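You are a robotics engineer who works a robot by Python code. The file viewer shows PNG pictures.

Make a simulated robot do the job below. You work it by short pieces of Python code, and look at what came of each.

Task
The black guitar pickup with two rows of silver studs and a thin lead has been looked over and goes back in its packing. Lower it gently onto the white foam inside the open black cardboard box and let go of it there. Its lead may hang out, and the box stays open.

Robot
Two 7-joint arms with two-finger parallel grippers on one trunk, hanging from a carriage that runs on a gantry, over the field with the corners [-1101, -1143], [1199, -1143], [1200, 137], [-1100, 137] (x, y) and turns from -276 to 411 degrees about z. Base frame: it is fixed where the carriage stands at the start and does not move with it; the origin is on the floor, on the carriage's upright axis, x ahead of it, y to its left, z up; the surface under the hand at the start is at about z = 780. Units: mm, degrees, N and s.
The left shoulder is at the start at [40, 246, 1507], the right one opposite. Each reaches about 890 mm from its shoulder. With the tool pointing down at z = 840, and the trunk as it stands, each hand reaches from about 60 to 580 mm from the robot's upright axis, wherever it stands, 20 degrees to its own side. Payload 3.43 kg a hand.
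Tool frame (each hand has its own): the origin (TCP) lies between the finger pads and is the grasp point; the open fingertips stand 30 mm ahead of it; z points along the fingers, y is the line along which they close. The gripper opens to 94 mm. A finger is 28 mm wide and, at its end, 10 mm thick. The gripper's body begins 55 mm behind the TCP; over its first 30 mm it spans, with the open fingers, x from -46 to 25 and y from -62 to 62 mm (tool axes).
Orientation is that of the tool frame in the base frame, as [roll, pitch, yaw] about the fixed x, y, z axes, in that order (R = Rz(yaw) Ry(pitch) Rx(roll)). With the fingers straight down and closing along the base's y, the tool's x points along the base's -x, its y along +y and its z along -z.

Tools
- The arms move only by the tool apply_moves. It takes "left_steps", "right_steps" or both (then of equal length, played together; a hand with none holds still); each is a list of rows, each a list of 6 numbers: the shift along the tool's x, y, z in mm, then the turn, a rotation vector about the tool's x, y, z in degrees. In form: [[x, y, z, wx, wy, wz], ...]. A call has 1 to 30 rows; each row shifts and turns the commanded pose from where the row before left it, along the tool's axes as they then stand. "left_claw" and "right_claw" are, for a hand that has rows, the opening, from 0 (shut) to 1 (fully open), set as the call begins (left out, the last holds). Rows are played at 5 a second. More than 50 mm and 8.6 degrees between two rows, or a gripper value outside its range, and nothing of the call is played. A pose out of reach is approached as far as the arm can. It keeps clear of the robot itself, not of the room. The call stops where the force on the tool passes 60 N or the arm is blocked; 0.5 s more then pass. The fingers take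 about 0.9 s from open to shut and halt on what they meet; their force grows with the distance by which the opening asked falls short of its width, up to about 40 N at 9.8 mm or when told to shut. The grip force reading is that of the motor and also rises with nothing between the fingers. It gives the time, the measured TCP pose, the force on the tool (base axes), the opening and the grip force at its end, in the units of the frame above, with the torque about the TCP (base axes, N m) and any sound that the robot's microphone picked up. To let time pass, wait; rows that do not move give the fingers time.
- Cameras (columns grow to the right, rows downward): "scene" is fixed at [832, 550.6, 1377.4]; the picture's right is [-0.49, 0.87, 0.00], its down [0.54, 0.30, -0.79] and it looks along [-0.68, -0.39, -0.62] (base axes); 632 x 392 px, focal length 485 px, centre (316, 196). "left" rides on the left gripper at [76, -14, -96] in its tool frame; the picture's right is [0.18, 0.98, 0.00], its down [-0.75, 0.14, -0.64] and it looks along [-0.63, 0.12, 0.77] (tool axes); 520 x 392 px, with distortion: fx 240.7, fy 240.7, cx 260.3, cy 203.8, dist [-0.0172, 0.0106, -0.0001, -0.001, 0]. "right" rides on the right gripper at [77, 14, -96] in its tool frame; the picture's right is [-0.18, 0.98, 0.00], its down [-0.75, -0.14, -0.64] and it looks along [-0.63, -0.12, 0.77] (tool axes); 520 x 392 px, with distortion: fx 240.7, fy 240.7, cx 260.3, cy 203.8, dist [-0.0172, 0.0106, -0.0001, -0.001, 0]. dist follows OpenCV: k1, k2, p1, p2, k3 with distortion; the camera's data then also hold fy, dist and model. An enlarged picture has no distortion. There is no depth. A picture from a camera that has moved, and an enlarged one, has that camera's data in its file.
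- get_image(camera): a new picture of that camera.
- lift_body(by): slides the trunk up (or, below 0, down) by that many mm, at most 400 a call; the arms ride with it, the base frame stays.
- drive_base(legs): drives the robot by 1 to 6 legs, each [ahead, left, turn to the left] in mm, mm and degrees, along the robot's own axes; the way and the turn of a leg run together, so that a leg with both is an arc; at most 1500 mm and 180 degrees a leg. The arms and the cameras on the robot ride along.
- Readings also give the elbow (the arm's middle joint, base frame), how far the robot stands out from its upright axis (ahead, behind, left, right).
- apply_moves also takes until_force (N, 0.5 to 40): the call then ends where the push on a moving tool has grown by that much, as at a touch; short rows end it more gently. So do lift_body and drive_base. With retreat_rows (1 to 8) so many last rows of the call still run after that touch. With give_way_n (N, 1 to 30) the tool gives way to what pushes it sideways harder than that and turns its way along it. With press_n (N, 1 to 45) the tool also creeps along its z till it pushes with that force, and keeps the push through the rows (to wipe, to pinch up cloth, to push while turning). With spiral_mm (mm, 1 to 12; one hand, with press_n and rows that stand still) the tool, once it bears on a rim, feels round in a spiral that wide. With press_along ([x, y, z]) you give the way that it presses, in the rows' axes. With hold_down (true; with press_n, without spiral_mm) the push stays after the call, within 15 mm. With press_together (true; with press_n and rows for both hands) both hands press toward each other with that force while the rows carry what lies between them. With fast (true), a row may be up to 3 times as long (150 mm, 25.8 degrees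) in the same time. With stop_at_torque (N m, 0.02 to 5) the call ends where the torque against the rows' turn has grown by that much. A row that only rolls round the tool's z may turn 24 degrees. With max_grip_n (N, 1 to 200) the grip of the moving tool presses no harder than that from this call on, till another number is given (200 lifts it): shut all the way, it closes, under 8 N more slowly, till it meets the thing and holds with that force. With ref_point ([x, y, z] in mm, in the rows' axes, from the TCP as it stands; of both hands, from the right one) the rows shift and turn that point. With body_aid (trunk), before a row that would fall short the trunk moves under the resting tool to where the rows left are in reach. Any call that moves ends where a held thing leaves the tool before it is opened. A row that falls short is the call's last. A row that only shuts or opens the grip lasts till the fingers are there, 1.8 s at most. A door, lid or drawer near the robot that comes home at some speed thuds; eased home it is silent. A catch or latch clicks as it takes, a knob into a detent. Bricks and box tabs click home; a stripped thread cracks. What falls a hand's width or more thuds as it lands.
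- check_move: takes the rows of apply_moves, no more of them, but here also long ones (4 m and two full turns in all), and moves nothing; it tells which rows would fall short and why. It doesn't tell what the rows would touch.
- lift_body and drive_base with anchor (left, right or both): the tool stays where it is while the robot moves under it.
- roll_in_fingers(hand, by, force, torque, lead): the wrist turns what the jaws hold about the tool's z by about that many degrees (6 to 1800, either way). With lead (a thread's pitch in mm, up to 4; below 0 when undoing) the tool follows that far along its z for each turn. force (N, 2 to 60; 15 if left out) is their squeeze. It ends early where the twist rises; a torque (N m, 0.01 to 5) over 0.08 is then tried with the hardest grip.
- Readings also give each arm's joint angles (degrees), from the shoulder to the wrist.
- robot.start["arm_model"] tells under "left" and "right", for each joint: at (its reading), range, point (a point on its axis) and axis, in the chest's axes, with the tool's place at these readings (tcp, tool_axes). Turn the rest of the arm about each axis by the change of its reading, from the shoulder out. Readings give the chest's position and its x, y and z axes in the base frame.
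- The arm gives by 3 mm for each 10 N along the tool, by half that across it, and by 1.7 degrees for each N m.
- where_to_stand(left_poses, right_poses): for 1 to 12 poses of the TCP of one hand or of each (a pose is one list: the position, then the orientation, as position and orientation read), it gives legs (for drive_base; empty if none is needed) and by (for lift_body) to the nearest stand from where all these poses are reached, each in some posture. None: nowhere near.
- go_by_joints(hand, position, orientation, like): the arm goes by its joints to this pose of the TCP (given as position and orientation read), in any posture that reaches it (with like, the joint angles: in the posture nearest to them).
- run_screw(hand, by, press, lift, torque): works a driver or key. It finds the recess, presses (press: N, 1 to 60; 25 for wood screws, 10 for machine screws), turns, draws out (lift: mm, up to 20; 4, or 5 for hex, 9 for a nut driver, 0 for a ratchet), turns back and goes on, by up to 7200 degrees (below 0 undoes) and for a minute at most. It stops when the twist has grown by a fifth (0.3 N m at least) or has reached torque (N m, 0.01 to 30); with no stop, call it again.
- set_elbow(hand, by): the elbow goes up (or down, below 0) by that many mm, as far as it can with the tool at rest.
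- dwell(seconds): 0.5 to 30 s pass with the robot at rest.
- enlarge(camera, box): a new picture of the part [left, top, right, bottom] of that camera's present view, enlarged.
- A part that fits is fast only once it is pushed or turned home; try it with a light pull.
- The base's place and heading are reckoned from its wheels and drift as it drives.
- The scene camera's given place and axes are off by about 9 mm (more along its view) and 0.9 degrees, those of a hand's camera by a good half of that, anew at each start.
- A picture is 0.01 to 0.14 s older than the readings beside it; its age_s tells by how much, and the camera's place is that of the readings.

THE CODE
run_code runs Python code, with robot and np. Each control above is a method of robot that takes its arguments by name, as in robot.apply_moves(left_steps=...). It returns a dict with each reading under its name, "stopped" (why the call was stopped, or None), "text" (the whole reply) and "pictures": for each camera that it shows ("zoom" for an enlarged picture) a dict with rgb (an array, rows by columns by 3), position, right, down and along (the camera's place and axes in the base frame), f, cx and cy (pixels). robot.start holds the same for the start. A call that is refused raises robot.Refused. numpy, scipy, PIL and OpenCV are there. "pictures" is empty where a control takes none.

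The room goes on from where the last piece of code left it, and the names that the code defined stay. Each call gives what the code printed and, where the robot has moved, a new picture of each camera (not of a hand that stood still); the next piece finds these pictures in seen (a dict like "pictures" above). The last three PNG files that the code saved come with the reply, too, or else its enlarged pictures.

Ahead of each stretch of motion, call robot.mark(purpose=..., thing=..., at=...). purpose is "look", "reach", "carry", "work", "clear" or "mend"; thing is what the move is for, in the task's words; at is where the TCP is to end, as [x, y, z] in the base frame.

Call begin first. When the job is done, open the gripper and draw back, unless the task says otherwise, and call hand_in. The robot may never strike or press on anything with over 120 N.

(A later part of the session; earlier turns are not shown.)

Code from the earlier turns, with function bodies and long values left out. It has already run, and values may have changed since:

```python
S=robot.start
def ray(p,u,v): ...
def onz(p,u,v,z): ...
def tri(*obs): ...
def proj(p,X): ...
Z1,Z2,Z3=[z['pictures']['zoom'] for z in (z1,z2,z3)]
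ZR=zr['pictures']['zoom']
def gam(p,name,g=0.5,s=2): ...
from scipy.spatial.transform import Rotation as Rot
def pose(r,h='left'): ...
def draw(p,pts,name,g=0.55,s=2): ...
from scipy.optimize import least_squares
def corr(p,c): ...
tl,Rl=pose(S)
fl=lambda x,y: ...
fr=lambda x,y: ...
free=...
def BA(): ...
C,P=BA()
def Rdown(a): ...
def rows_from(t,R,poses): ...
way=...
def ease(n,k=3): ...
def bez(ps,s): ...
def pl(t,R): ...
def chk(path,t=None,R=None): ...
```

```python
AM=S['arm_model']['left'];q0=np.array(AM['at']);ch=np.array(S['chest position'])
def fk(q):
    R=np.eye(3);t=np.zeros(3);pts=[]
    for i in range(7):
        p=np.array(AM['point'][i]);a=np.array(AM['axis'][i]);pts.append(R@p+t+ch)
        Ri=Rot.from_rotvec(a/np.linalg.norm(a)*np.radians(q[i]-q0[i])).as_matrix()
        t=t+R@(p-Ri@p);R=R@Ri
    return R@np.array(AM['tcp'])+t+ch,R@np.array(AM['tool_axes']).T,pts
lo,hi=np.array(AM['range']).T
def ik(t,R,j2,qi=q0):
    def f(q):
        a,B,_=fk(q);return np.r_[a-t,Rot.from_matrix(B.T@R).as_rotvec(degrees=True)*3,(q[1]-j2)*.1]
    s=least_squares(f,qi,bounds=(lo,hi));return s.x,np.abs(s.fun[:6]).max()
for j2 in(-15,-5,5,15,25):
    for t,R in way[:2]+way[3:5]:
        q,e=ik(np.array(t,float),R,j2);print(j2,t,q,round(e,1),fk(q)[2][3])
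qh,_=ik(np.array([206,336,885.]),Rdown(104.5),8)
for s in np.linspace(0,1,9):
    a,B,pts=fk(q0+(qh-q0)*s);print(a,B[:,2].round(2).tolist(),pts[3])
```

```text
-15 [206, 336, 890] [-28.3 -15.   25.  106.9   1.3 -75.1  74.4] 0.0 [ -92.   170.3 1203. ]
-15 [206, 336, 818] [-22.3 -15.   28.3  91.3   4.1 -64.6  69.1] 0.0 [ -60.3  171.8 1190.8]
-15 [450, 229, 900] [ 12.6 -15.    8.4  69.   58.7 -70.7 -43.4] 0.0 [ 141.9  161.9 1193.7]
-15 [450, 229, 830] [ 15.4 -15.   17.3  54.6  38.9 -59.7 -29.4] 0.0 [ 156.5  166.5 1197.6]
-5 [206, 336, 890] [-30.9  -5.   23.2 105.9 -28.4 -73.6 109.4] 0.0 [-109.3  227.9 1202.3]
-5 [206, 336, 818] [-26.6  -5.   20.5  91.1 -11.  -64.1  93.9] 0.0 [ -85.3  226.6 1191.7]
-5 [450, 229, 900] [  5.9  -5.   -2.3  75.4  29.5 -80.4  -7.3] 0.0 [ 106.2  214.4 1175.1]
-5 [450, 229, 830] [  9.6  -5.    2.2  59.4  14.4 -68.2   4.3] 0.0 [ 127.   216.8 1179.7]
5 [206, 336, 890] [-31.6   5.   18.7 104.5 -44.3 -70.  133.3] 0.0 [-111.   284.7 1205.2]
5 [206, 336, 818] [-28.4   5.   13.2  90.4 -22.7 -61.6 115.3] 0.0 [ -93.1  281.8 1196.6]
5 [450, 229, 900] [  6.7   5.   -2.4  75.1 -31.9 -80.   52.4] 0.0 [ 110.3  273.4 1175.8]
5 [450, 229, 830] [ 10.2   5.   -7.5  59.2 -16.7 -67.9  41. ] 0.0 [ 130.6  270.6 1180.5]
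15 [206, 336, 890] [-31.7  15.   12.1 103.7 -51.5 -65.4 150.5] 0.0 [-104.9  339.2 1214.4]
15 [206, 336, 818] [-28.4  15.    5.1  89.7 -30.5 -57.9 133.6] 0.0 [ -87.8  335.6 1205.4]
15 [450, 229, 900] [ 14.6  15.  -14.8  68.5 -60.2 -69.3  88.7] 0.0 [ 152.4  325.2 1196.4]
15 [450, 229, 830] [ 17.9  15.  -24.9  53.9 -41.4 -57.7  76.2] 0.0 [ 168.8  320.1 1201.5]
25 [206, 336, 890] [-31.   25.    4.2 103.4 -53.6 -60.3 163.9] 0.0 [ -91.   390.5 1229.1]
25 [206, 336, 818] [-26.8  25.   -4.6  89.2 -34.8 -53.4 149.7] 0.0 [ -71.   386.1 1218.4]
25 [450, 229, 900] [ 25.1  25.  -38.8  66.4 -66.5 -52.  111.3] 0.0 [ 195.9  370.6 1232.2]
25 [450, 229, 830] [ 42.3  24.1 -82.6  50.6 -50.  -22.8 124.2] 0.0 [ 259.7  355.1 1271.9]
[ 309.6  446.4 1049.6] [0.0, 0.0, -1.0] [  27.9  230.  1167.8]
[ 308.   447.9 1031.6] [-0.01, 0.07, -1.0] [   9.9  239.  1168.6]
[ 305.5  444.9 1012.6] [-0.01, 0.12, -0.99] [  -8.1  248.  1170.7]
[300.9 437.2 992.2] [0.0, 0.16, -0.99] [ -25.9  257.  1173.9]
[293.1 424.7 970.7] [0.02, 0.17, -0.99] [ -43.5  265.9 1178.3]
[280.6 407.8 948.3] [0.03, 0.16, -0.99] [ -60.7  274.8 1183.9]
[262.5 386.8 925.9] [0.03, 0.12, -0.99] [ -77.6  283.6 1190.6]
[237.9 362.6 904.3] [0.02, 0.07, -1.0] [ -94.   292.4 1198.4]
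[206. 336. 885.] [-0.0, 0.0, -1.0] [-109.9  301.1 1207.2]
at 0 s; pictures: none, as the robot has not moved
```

```python
qh,_=ik(np.array([206,336,885.]),Rdown(104.5),3)
robot.mark(purpose='reach',thing='black guitar pickup',at=[206,336,819])
r=robot.go_by_joints(hand='left',position=[206,336,885],orientation=[180,0,-75.5],like=[float(v) for v in qh])
print(r['text']);r1=r
```

```text
time: 3.8
left_position: [206.0, 335.3, 884.1]
left_orientation: [-179.9, 0.1, -75.6]
left_wrist_force: [0.1, -0.7, 0.0]
left_ft_torque: [0.0, -0.01, -0.01]
left_finger_gap: 93.9
left_finger_force: 0.1
left_joint angles: [-31.6, 3.2, 18.7, 104.0, -38.8, -70.3, 127.2]
left_elbow: [-110.9, 275.4, 1202.8]
right_position: [384.9, 73.9, 1044.1]
right_orientation: [-179.9, 0.0, -180.0]
right_wrist_force: [-0.7, -0.2, -0.2]
right_ft_torque: [0.02, 0.02, 0.0]
right_finger_gap: 93.7
right_finger_force: 0.0
right_joint angles: [9.8, -9.9, -40.4, 88.6, -5.3, -102.5, 46.6]
right_elbow: [117.5, -169.6, 1186.3]
trunk travel left (down, up): [-660.0, 121.0]
robot x, y, heading: [3.8, 1.2, 0.0]
stands out: [439.0, 185.0, 417.0, 313.0]
chest position: [0.1, -1.0, 1507.5]
chest axes: [[1.0, 0.0, 0.0], [0.0, 1.0, 0.0], [0.0, 0.0, 1.0]]
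at 4 s; pictures: scene, left
```

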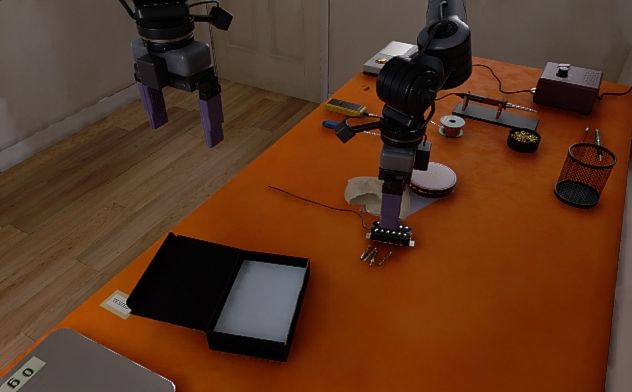

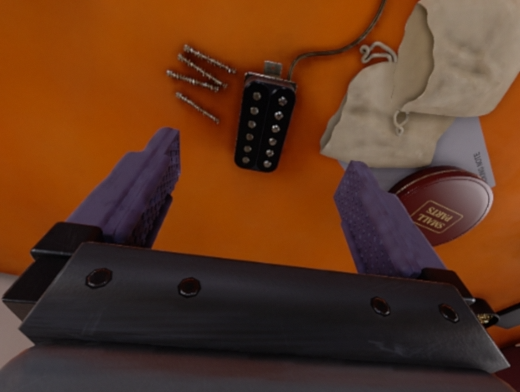

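```python
L1=seen['left']
H1=robot.enlarge(camera='left',box=[150,35,340,180])['pictures']['zoom']
G1=robot.enlarge(camera='scene',box=[330,185,460,275])['pictures']['zoom']
t1,R1=pose(r1)
gam(H1,'a.png',.6)
draw(corr(G1,C[0]),[t1+R1@np.array([x,y,30]) for x in(-14,14) for y in(-47,47,-57)],'b.png')
```

```text
at 4 s; pictures: a.png, b.png
```

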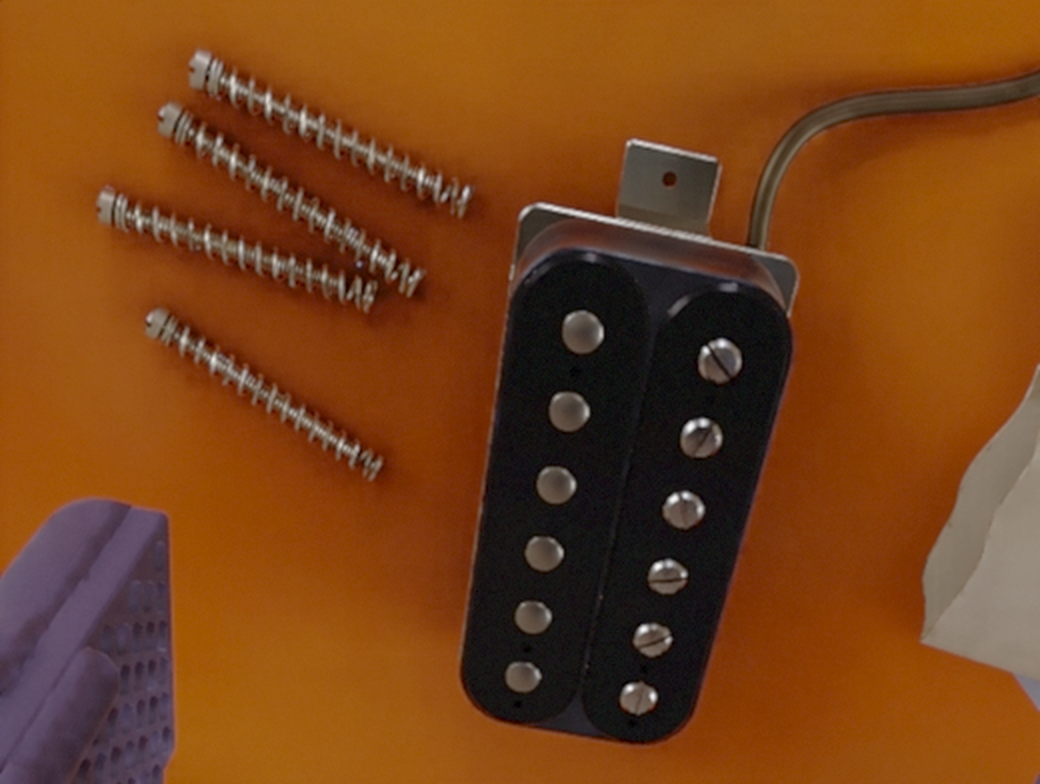

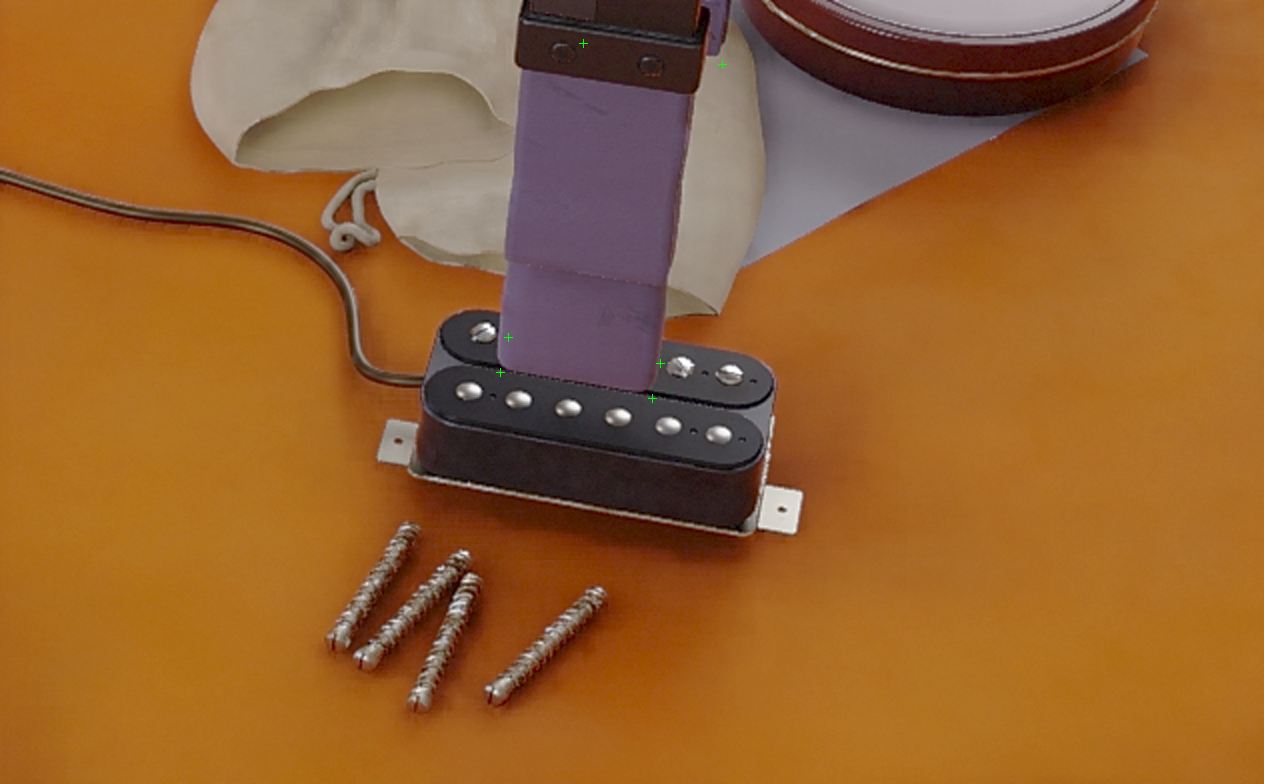

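```python
h=lambda u,v:(u/2,v/2)
for i,uv in enumerate([(201,68),(169,119),(106,205),(157,324)]): free['s%d'%i].append((1,H1,h(*uv)))
free['ear']=[(0,Z1,h(418,398)),(1,H1,h(669,179))]
free['p1']=[(0,Z1,h(513,276)),(1,H1,h(720,360))]
free['p6']=[(0,Z1,h(791,323)),(1,H1,h(638,697))]
free['t1']=[(0,Z1,h(496,342)),(1,H1,h(583,331))]
free['t6']=[(0,Z1,h(779,391)),(1,H1,h(523,676))]
free['plate']=[(0,Z1,h(431,431)),(1,H1,h(523,207))]
free['bag']=[(0,Z1,h(780,254)),(1,H1,h(922,640))]
C,P=BA();print(C)
for k,v in P.items():print(k,v)
cen=np.mean([P[k] for k in('p1','p6','t1','t6')],0);ax=P['p6']+P['t6']-P['p1']-P['t1']
print(cen,np.degrees(np.arctan2(ax[1],ax[0])))
for nm,Hc in(('corr',corr(H1,C[1])),('raw',H1)):
    for n,uv,z in [('plateL',(519,220),P['plate'][2]),('plateR',(799,272),P['plate'][2]),('scr0',(470,200),782),('scr1',(422,283),782),('scr3',(381,468),782),('p1',(720,360),cen[2]),('t6',(523,676),cen[2])]:
        print(nm,n,R1.T@(onz(Hc,*h(*uv),z)-t1))
```

```text
cost 14.089600808819819 max 2.016495243888161
[[-4.7 -7.2 18.1  0.1 -0.3  0.2]
 [-1.5 -2.1  7.6 -0.4 -0.3 -0.2]
 [-1.6 -1.4  6.5 -0.2 -0.2 -0. ]]
A [351.  254.4 817.3]
B [503.2 306.5 817.4]
C [386.7 148.3 817.9]
Abot [349.9 254.4 779.5]
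s0 [277.2 312.9 782.7]
s1 [279.5 320.  782.8]
s2 [284.6 333.5 783.1]
s3 [275.4 345.7 782.6]
ear [218.6 298.9 781.7]
p1 [206.5 310.2 806.7]
p6 [194.1 358.3 806.5]
t1 [223.3 314.5 806. ]
t6 [210.9 362.8 805.7]
plate [234.9 308.2 791.1]
bag [149.6 341.5 781.9]
[208.7 336.4 806.2] 104.45747982228822
corr plateL [ 31.9 -21.4  93. ]
corr plateR [32.8 15.5 93. ]
corr scr0 [ 31.  -28.3 102.1]
corr scr1 [ 19.6 -33.6 102.1]
corr scr3 [ -7.6 -37.1 102.2]
corr p1 [24.5  5.9 77.8]
corr t6 [-24.8 -11.5  77.9]
raw plateL [ 35.4 -19.7  93. ]
raw plateR [36.2 18.5 92.9]
raw scr0 [ 34.6 -26.9 102.1]
raw scr1 [ 22.8 -32.3 102.1]
raw scr3 [ -5.3 -36.  102.2]
raw p1 [27.3  8.6 77.8]
raw t6 [-23.7  -9.6  77.9]
at 4 s; pictures: none, as the robot has not moved
```

```python
g=np.array([208.4,336.0,819.5])
path=[(bez([t1,[g[0],g[1],860],g],s),Rdown(104.5)) for s in ease(7)]
print(chk(path+[([208,334,885],Rdown(104.5)),([330,285,895],Rdown(62)),([450,229,880],Rdown(19)),([450,229,825],Rdown(19))],t1,R1))
r=robot.apply_moves(left_steps=rows_from(t1,R1,path),left_claw=0.6)
print(r['text']);r2=r
```

```text
every row is in reach
time: 5.7
left_position: [208.8, 335.5, 820.2]
left_orientation: [180.0, 0.1, -75.6]
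left_wrist_force: [-1.2, -0.1, 0.3]
left_ft_torque: [-0.02, 0.02, -0.02]
left_finger_gap: 56.4
left_finger_force: 0.1
left_joint angles: [-28.6, 9.8, 9.6, 90.8, -27.3, -60.7, 124.9]
left_elbow: [-93.8, 308.9, 1201.4]
right_position: [385.0, 73.9, 1044.1]
right_orientation: [-179.9, 0.0, -180.0]
right_wrist_force: [-0.2, 0.4, -0.2]
right_ft_torque: [-0.01, 0.0, 0.0]
right_finger_gap: 93.7
right_finger_force: 0.0
right_joint angles: [9.8, -10.0, -40.4, 88.6, -5.3, -102.6, 46.6]
right_elbow: [117.5, -169.6, 1186.3]
left joints allow a turn about the tool's z of: [360.0, -80.0]
trunk travel left (down, up): [-660.0, 121.0]
robot x, y, heading: [3.8, 1.2, 0.0]
stands out: [439.0, 163.0, 413.0, 313.0]
chest position: [-0.4, 0.1, 1507.3]
chest axes: [[1.0, 0.0, 0.0], [0.0, 1.0, 0.0], [0.0, 0.0, 1.0]]
at 6 s; pictures: scene, left
```

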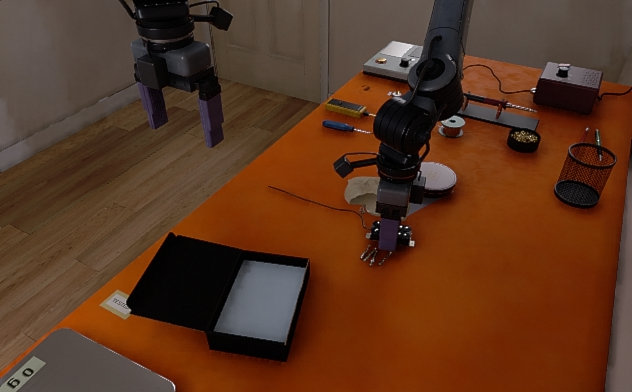

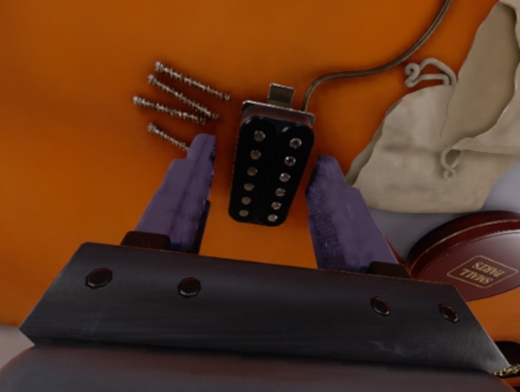

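```python
r=robot.apply_moves(left_steps=[[0]*6],left_claw=0,max_grip_n=20)
print(r['text']);r3=r
H2=robot.enlarge(camera='left',box=[150,70,380,243])['pictures']['zoom']
G2=robot.enlarge(camera='scene',box=[330,195,460,275])['pictures']['zoom']
gam(H2,'a.png',.6,1);gam(G2,'b.png',.6,1)
```

```text
time: 7.0
left_position: [208.6, 335.4, 820.3]
left_orientation: [180.0, 0.1, -75.5]
left_wrist_force: [0.5, 0.4, -0.2]
left_mean force: [-0.11, -0.15, 0.22]
left_ft_torque: [0.02, 0.0, 0.02]
left_finger_gap: 36.1
left_finger_force: 18.7
left_joint angles: [-28.6, 9.7, 9.6, 90.9, -27.3, -60.8, 124.9]
left_elbow: [-93.8, 308.9, 1201.4]
right_position: [385.0, 74.0, 1044.2]
right_orientation: [-179.9, 0.0, -180.0]
right_wrist_force: [-0.6, -0.7, -0.2]
right_mean force: [0.0, -0.01, -0.06]
right_ft_torque: [-0.01, 0.02, 0.0]
right_finger_gap: 93.7
right_finger_force: 0.0
right_joint angles: [9.8, -10.0, -40.4, 88.6, -5.3, -102.6, 46.6]
right_elbow: [117.5, -169.6, 1186.3]
left joints allow a turn about the tool's z of: [360.0, -80.0]
trunk travel left (down, up): [-660.0, 121.0]
robot x, y, heading: [3.8, 1.2, 0.0]
stands out: [439.0, 163.0, 413.0, 313.0]
chest position: [-0.4, 0.1, 1507.4]
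chest axes: [[1.0, 0.0, 0.0], [0.0, 1.0, 0.0], [0.0, 0.0, 1.0]]
at 7 s; pictures: scene, left, a.png, b.png
```

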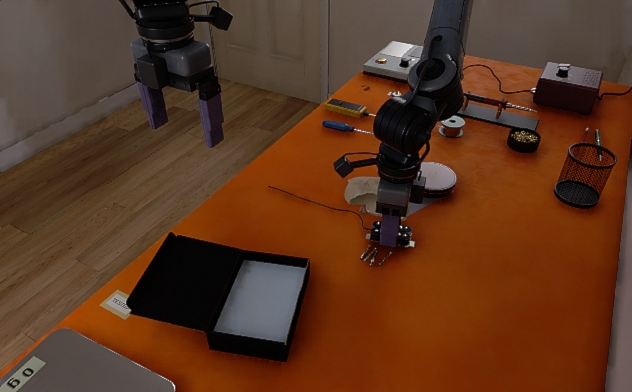

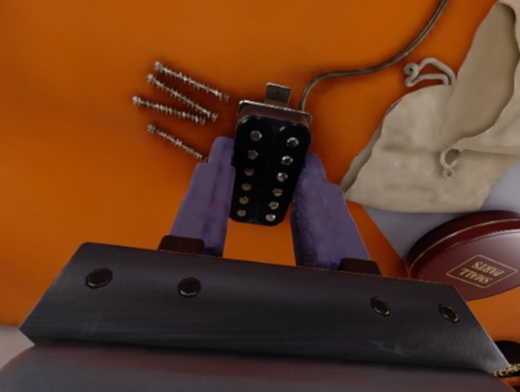

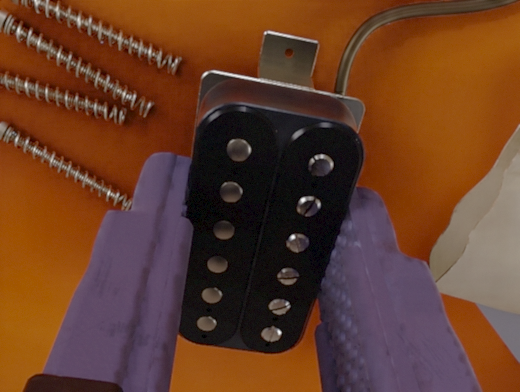

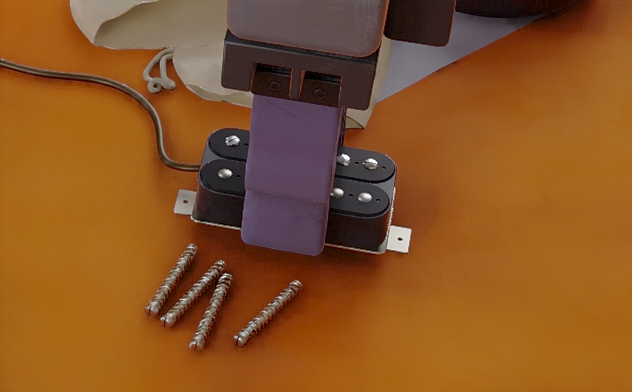

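```python
A_,B_,C_=P['A'],P['B'],P['C'];u=(B_-A_);u[2]=0;u/=np.linalg.norm(u)
bc=(B_+C_)/2;byaw=np.degrees(np.arctan2(u[1],u[0]));tgt=bc+u*6;print(bc,byaw,tgt)
robot.mark(purpose='carry',thing='black guitar pickup',at=[float(tgt[0]),float(tgt[1]),832])
t3,R3=pose(r3)
path=[(bez([t3,t3+[0,0,55],t3+[18,-12,68]],s),Rdown(104.5)) for s in ease(6)]
r=robot.apply_moves(left_steps=rows_from(t3,R3,path));print(r['text']);r4=r
```

```text
[444.9 227.4 817.6] 18.889304153337783 [450.6 229.3 817.6]
time: 8.7
left_position: [226.3, 322.7, 889.8]
left_orientation: [179.9, 0.1, -75.5]
left_wrist_force: [-0.1, 0.3, -1.4]
left_ft_torque: [0.02, 0.02, 0.0]
left_finger_gap: 36.0
left_finger_force: 18.6
left_joint angles: [-29.1, 2.6, 17.4, 103.8, -38.4, -73.0, 127.6]
left_elbow: [-97.6, 271.8, 1201.2]
right_position: [384.9, 74.0, 1044.3]
right_orientation: [-179.9, 0.0, -180.0]
right_wrist_force: [0.0, -0.2, -0.5]
right_ft_torque: [0.0, 0.03, 0.04]
right_finger_gap: 93.7
right_finger_force: 0.1
right_joint angles: [9.8, -10.0, -40.4, 88.6, -5.3, -102.5, 46.6]
right_elbow: [117.5, -169.6, 1186.3]
left joints allow a turn about the tool's z of: [360.0, -80.0]
trunk travel left (down, up): [-660.0, 121.0]
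robot x, y, heading: [3.8, 1.2, 0.0]
stands out: [439.0, 170.0, 407.0, 313.0]
chest position: [-0.5, 0.1, 1507.6]
chest axes: [[1.0, 0.0, -0.0001], [0.0, 1.0, 0.0], [0.0001, 0.0, 1.0]]
at 9 s; pictures: scene, left
```

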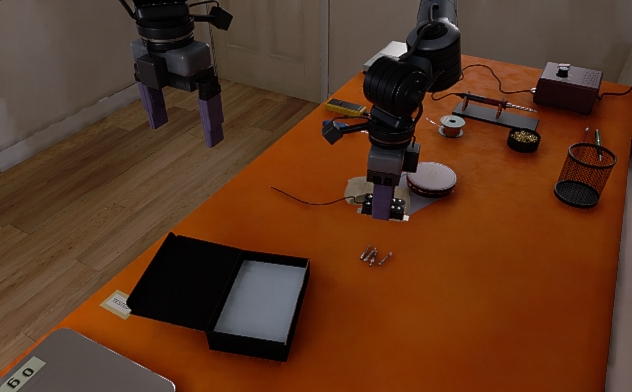

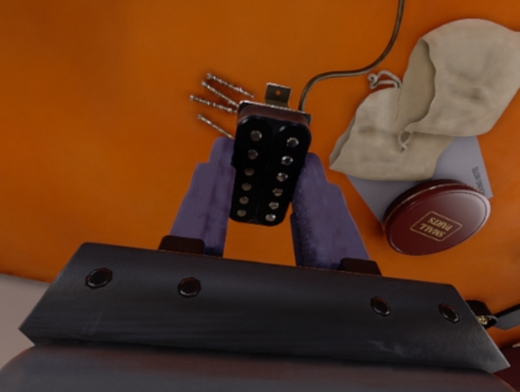

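```python
t4,R4=pose(r4)
hv=np.array([tgt[0],tgt[1],868.])
path=[]
for s in ease(16):
    s=min(s,1);p=t4+(hv-t4)*s;p[2]=bez([[t4[2]],[900],[905],[868]],s)[0]
    path.append((p,Rdown(104.5+(byaw-104.5)*s**1.2)))
c=chk(path,t4,R4);print(c)
if c.startswith('every'):
    r=robot.apply_moves(left_steps=rows_from(t4,R4,path));print(r['text']);r5=r
```

```text
every row is in reach
time: 12.3
left_position: [451.1, 233.6, 868.0]
left_orientation: [-179.9, 0.0, -161.1]
left_wrist_force: [-0.1, -0.5, -1.0]
left_ft_torque: [0.01, 0.0, 0.01]
left_finger_gap: 36.0
left_finger_force: 18.7
left_joint angles: [15.7, 15.9, -19.6, 62.5, -50.6, -63.8, 82.1]
left_elbow: [156.7, 328.4, 1197.6]
right_position: [384.8, 74.0, 1044.1]
right_orientation: [-179.9, 0.0, -180.0]
right_wrist_force: [-0.7, 0.5, 0.1]
right_ft_torque: [0.01, -0.02, -0.03]
right_finger_gap: 93.7
right_finger_force: 0.0
right_joint angles: [9.8, -9.9, -40.4, 88.5, -5.3, -102.5, 46.6]
right_elbow: [117.5, -169.6, 1186.3]
left joints allow a turn about the tool's z of: [340.0, -190.0]
trunk travel left (down, up): [-660.0, 121.0]
robot x, y, heading: [3.8, 1.2, 0.0]
stands out: [503.0, 94.0, 399.0, 313.0]
chest position: [-1.7, -0.3, 1506.2]
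chest axes: [[1.0, 0.0, -0.0002], [0.0, 1.0, 0.0], [0.0002, 0.0, 1.0]]
at 12 s; pictures: scene, left
```

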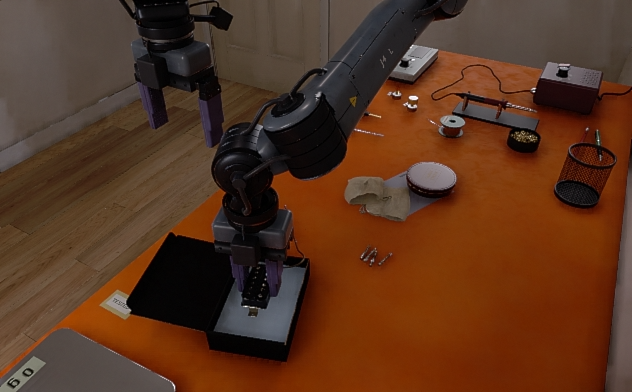

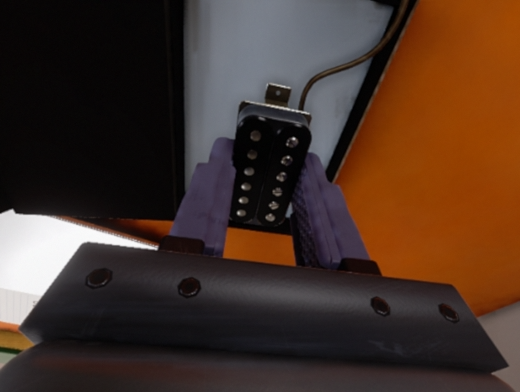

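```python
L5=corr(seen['left'],C[1]);t5,R5=pose(r5)
D_=C_+B_-A_
G5=robot.enlarge(camera='scene',box=[170,190,400,345])['pictures']['zoom']
gam(G5,'a.png',.5)
draw(L5,[a+(b-a)*s for a,b in((A_,B_),(C_,D_),(B_,D_),(A_,C_)) for s in np.linspace(0,1,8)],'b.png',.5)
Z2c=corr(Z2,C[0]);ZRc=corr(ZR,C[2]);v=np.array([-u[1],u[0],0])
for z in(786,790,794,798):
    a=onz(Z2c,374,110,z)-bc;b=onz(ZRc,409,249,z)-bc
    print(z,np.array([a@u,a@v,b@u,b@v]))
print(np.array([(B_-bc)@u,(B_-bc)@v,(t5-bc)@u,(t5-bc)@v]))
```

```text
786 [-89.  -58.5  87.8  59.7]
790 [-85.3 -56.9  84.8  58. ]
794 [-81.6 -55.3  81.8  56.3]
798 [-77.9 -53.8  78.8  54.6]
[80.7 56.   7.9  3.9]
at 12 s; pictures: a.png, b.png
```

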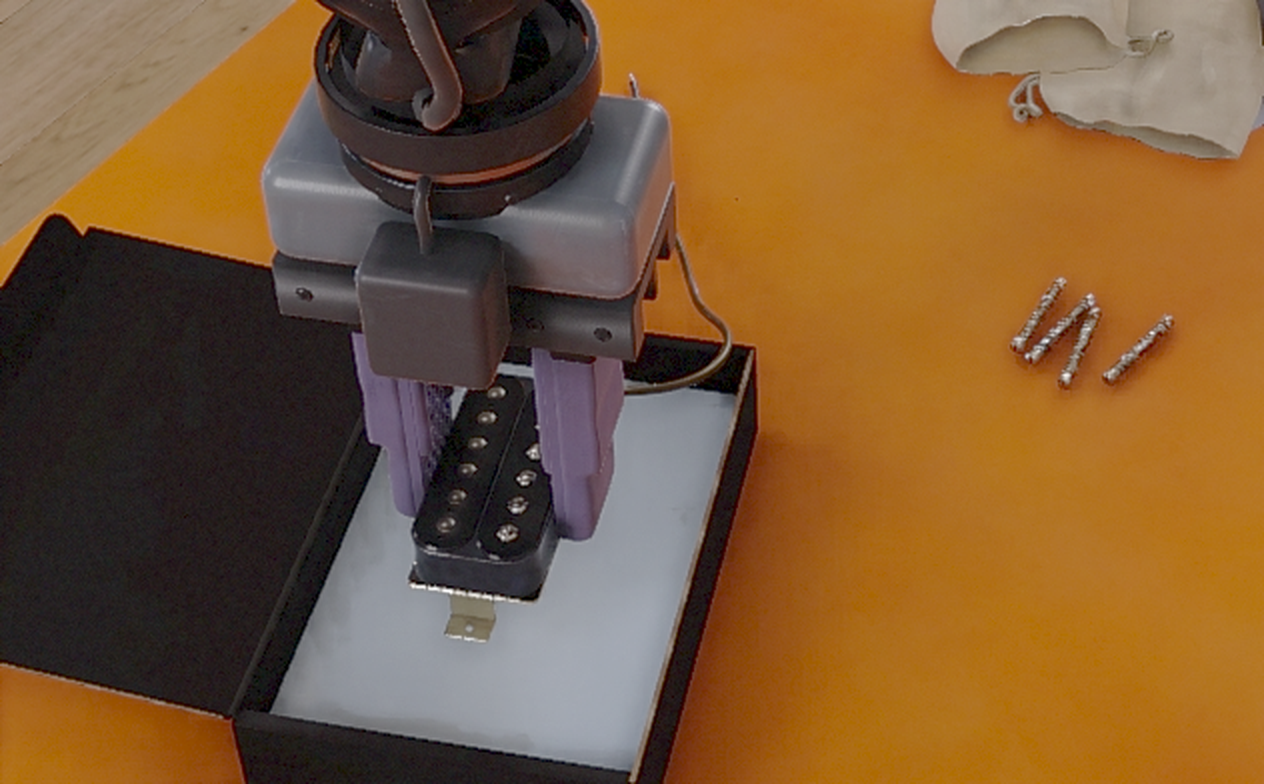

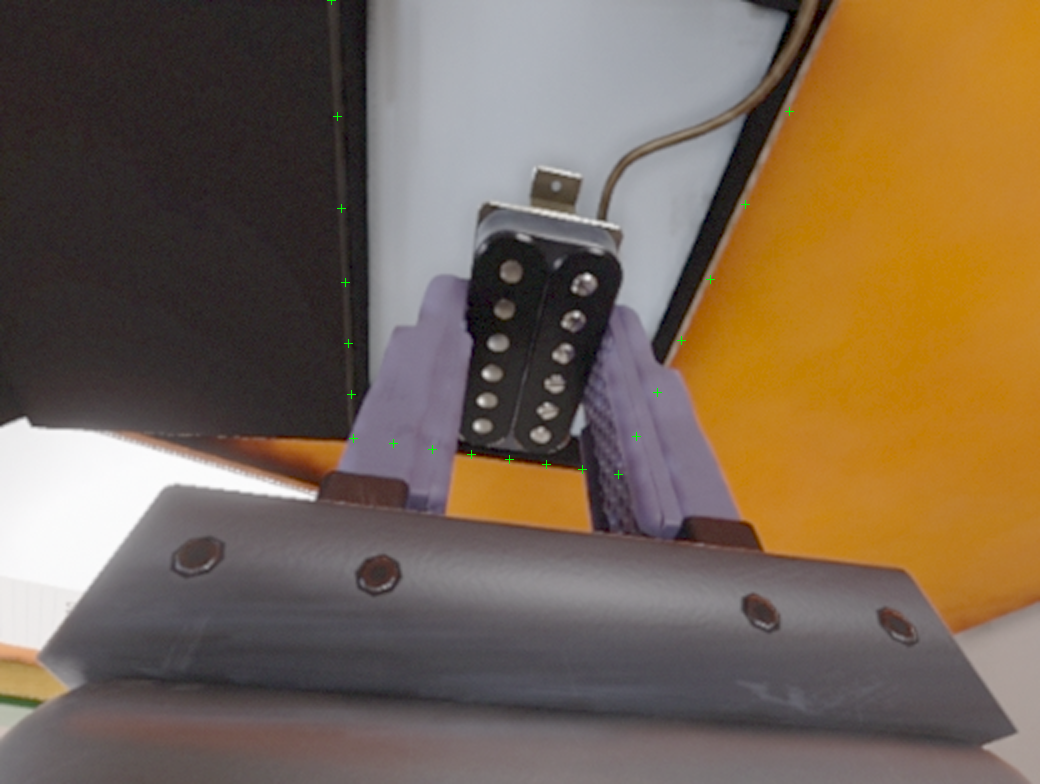

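```python
e=bc+u*10
zs=[864,859,854,849,845,842.5]
path=[(np.r_[t5[:2]+(e[:2]-t5[:2])*(i+1)/len(zs),z],Rdown(byaw)) for i,z in enumerate(zs)]+[(np.r_[e[:2],z],Rdown(byaw)) for z in np.arange(841,830,-1.0)]
r=robot.apply_moves(left_steps=rows_from(t5,R5,path),until_force=2.5);print(r['text']);r6=r
```

```text
time: 14.3
left_position: [454.0, 229.6, 843.0]
left_orientation: [-179.9, 0.0, -161.1]
left_wrist_force: [-0.5, 0.7, 0.8]
left_ft_torque: [0.01, 0.0, 0.03]
left_finger_gap: 36.0
left_finger_force: 18.3
left_joint angles: [17.8, 15.3, -23.7, 56.1, -44.2, -59.5, 78.2]
left_elbow: [164.7, 323.4, 1203.7]
right_position: [385.0, 73.9, 1044.1]
right_orientation: [-179.9, 0.0, -180.0]
right_wrist_force: [-0.2, -0.2, 1.2]
right_ft_torque: [0.01, 0.02, 0.0]
right_finger_gap: 93.7
right_finger_force: 0.1
right_joint angles: [9.8, -9.9, -40.4, 88.5, -5.3, -102.5, 46.6]
right_elbow: [117.5, -169.6, 1186.3]
left joints allow a turn about the tool's z of: [340.0, -180.0]
trunk travel left (down, up): [-661.0, 120.0]
robot x, y, heading: [3.8, 1.2, 0.0]
stands out: [507.0, 94.0, 395.0, 313.0]
chest position: [-1.5, -0.3, 1506.2]
chest axes: [[1.0, 0.0, 0.0], [0.0, 1.0, 0.0], [0.0, 0.0, 1.0]]
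stopped in row 8 (left hand): the force on the tool changed by as much as was asked; the commanded pose now lies on the row's line, as far along as the tool got
at 14 s; pictures: scene, left
```

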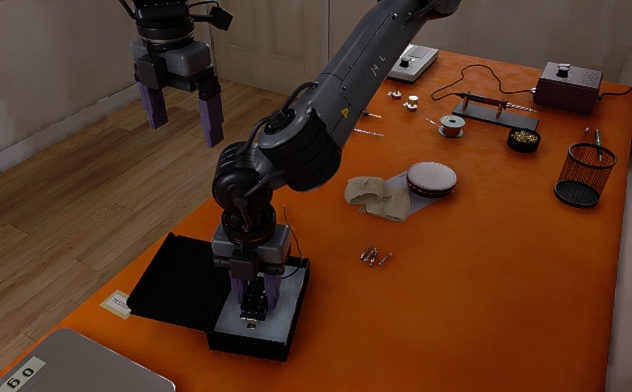

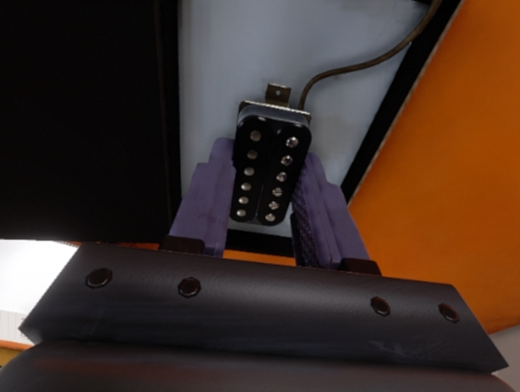

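```python
r=robot.dwell(seconds=0.6);print({k:r[k] for k in r if 'force' in k or 'torque' in k or k=='left_position'})
G6=robot.enlarge(camera='scene',box=[200,255,330,345])['pictures']['zoom']
H6=robot.enlarge(camera='left',box=[160,0,470,260])['pictures']['zoom']
gam(G6,'a.png',.6);gam(H6,'b.png',.6)
```

```text
{'left_position': [454.0, 229.6, 843.0], 'left_wrist_force': [-0.3, 0.7, 0.5], 'left_mean force': [0.23, -0.48, 0.32], 'left_ft_torque': [0.01, -0.01, -0.04], 'left_finger_force': 19.0, 'right_wrist_force': [0.3, -0.1, 0.0], 'right_mean force': [-0.21, 0.21, 0.11], 'right_ft_torque': [-0.03, 0.01, 0.07], 'right_finger_force': 0.1}
at 15 s; pictures: scene, a.png, b.png
```

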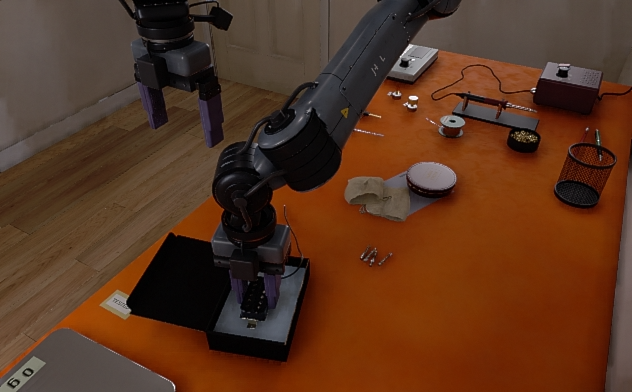

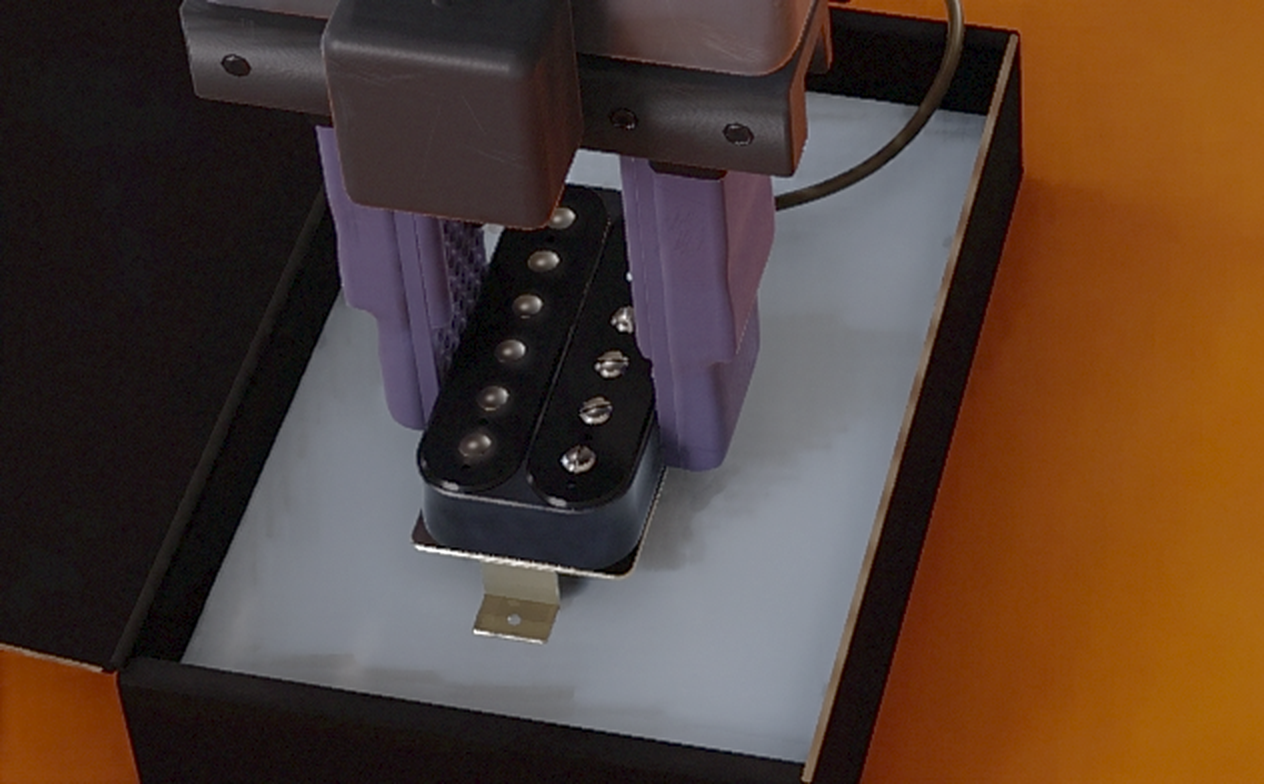

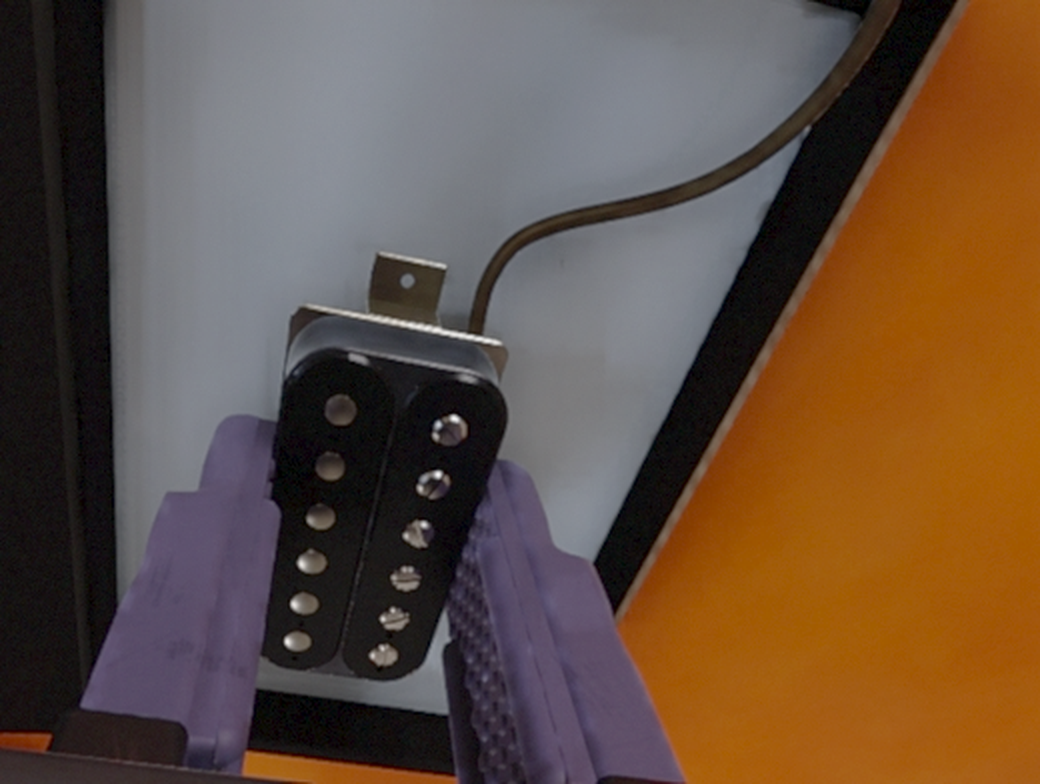

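```python
H6c,G6c=corr(H6,C[1]),corr(G6,C[0])
uv=lambda X:np.array([(X-bc)@u,(X-bc)@v])
for z in(794,798,801,804,807):
    print(z,'end edge',uv(onz(H6c,425,5.5,z)),uv(onz(G6c,450,52,z)),'sides',uv(onz(H6c,370,135,z)),uv(onz(H6c,52.5,50,z)),'far',uv(onz(H6c,200,355,z)),uv(onz(ZRc,409,249,z)))
print('rim',uv(onz(H6c,415,120,817.5)),uv(onz(H6c,22.5,50,817.5)))
```

```text
794 end edge [-75.9  54.9] [-81.5  33.2] sides [-40.2  57.8] [-44.4 -53.4] far [85.  24.5] [81.8 56.3]
798 end edge [-75.5  52.9] [-77.8  34.2] sides [-40.9  55.7] [-44.9 -52.3] far [80.7 23.3] [78.8 54.6]
801 end edge [-75.3  51.4] [-75.   34.9] sides [-41.4  54.1] [-45.3 -51.5] far [77.5 22.5] [76.6 53.3]
804 end edge [-75.   49.8] [-72.2  35.6] sides [-41.9  52.5] [-45.7 -50.7] far [74.3 21.6] [74.3 52. ]
807 end edge [-74.7  48.3] [-69.5  36.3] sides [-42.4  50.9] [-46.1 -49.8] far [71.1 20.7] [72.1 50.7]
rim [-50.3  55.9] [-46.1 -54.7]
at 15 s; pictures: none, as the robot has not moved
```

```python
t6,R6=pose(r6)
robot.mark(purpose='clear',thing='black guitar pickup',at=[float(t6[0]),float(t6[1]),float(t6[2]+115)])
r=robot.apply_moves(left_steps=[[0]*6],left_claw=0.58);print(r['left_finger_gap'],r['left_wrist_force'],r['stopped'])
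if r['left_finger_gap']>48:
    path=[(t6+[0,0,115*s],R6) for s in ease(7)]
    r=robot.apply_moves(left_steps=rows_from(t6,R6,path));print(r['text']);r7=r
G7=robot.enlarge(camera='scene',box=[110,170,470,375])['pictures']['zoom']
G8=robot.enlarge(camera='scene',box=[200,255,330,345])['pictures']['zoom']
gam(G7,'a.png',.6);gam(G8,'b.png',.6)
```

```text
54.8 [0.3, 0.1, 0.3] None
time: 17.7
left_position: [454.1, 229.0, 957.5]
left_orientation: [-179.8, 0.0, -161.1]
left_wrist_force: [0.1, 1.0, -0.4]
left_ft_torque: [-0.02, -0.02, -0.02]
left_finger_gap: 54.8
left_finger_force: 0.0
left_joint angles: [12.7, 3.5, 5.7, 76.5, -74.8, -87.6, 87.4]
left_elbow: [146.2, 273.1, 1188.5]
right_position: [385.1, 74.0, 1044.3]
right_orientation: [-179.9, 0.0, -180.0]
right_wrist_force: [0.6, 0.2, 0.7]
right_ft_torque: [0.01, 0.02, 0.0]
right_finger_gap: 93.7
right_finger_force: 0.1
right_joint angles: [9.8, -10.0, -40.4, 88.5, -5.3, -102.5, 46.6]
right_elbow: [117.5, -169.6, 1186.3]
left joints allow a turn about the tool's z of: [270.0, -190.0]
trunk travel left (down, up): [-661.0, 120.0]
robot x, y, heading: [3.8, 1.2, 0.0]
stands out: [504.0, 94.0, 352.0, 313.0]
chest position: [-1.4, -0.3, 1506.3]
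chest axes: [[1.0, 0.0, 0.0001], [0.0, 1.0, 0.0], [-0.0001, 0.0, 1.0]]
at 18 s; pictures: scene, left, a.png, b.png
```

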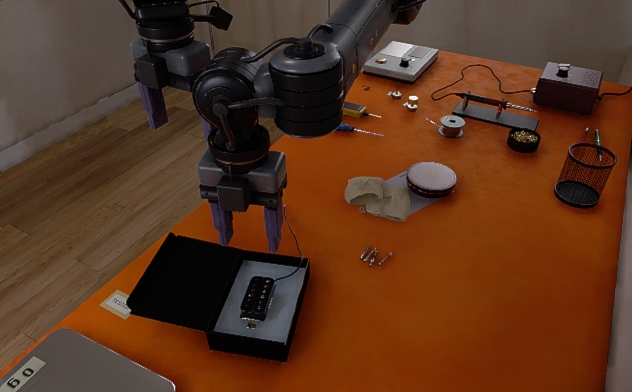

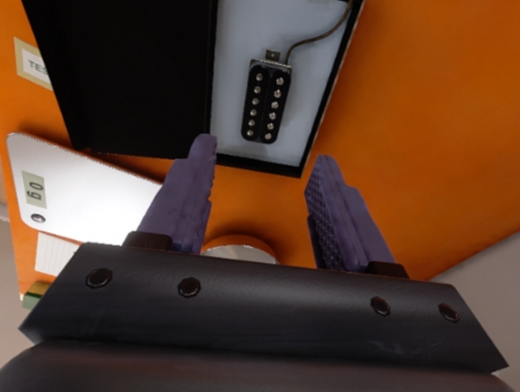

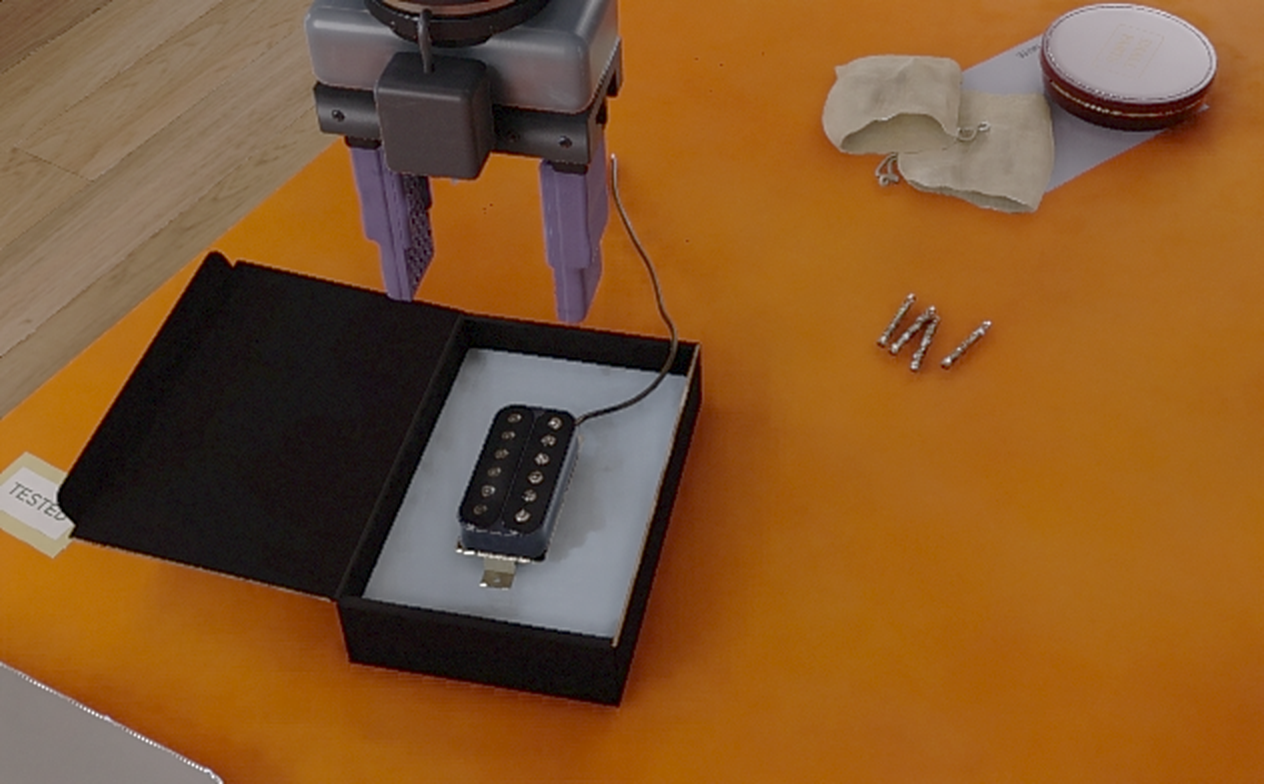

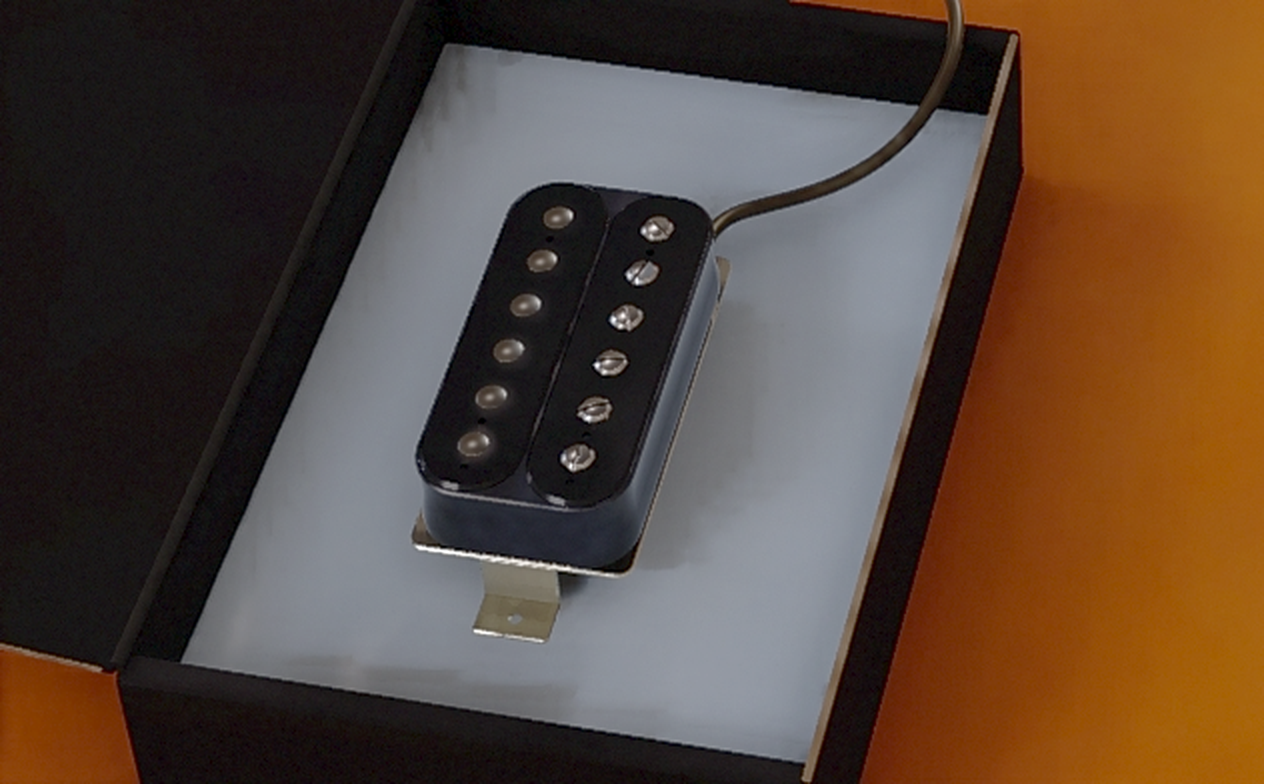

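Request:
hand_in()

```text
Handed in.
```

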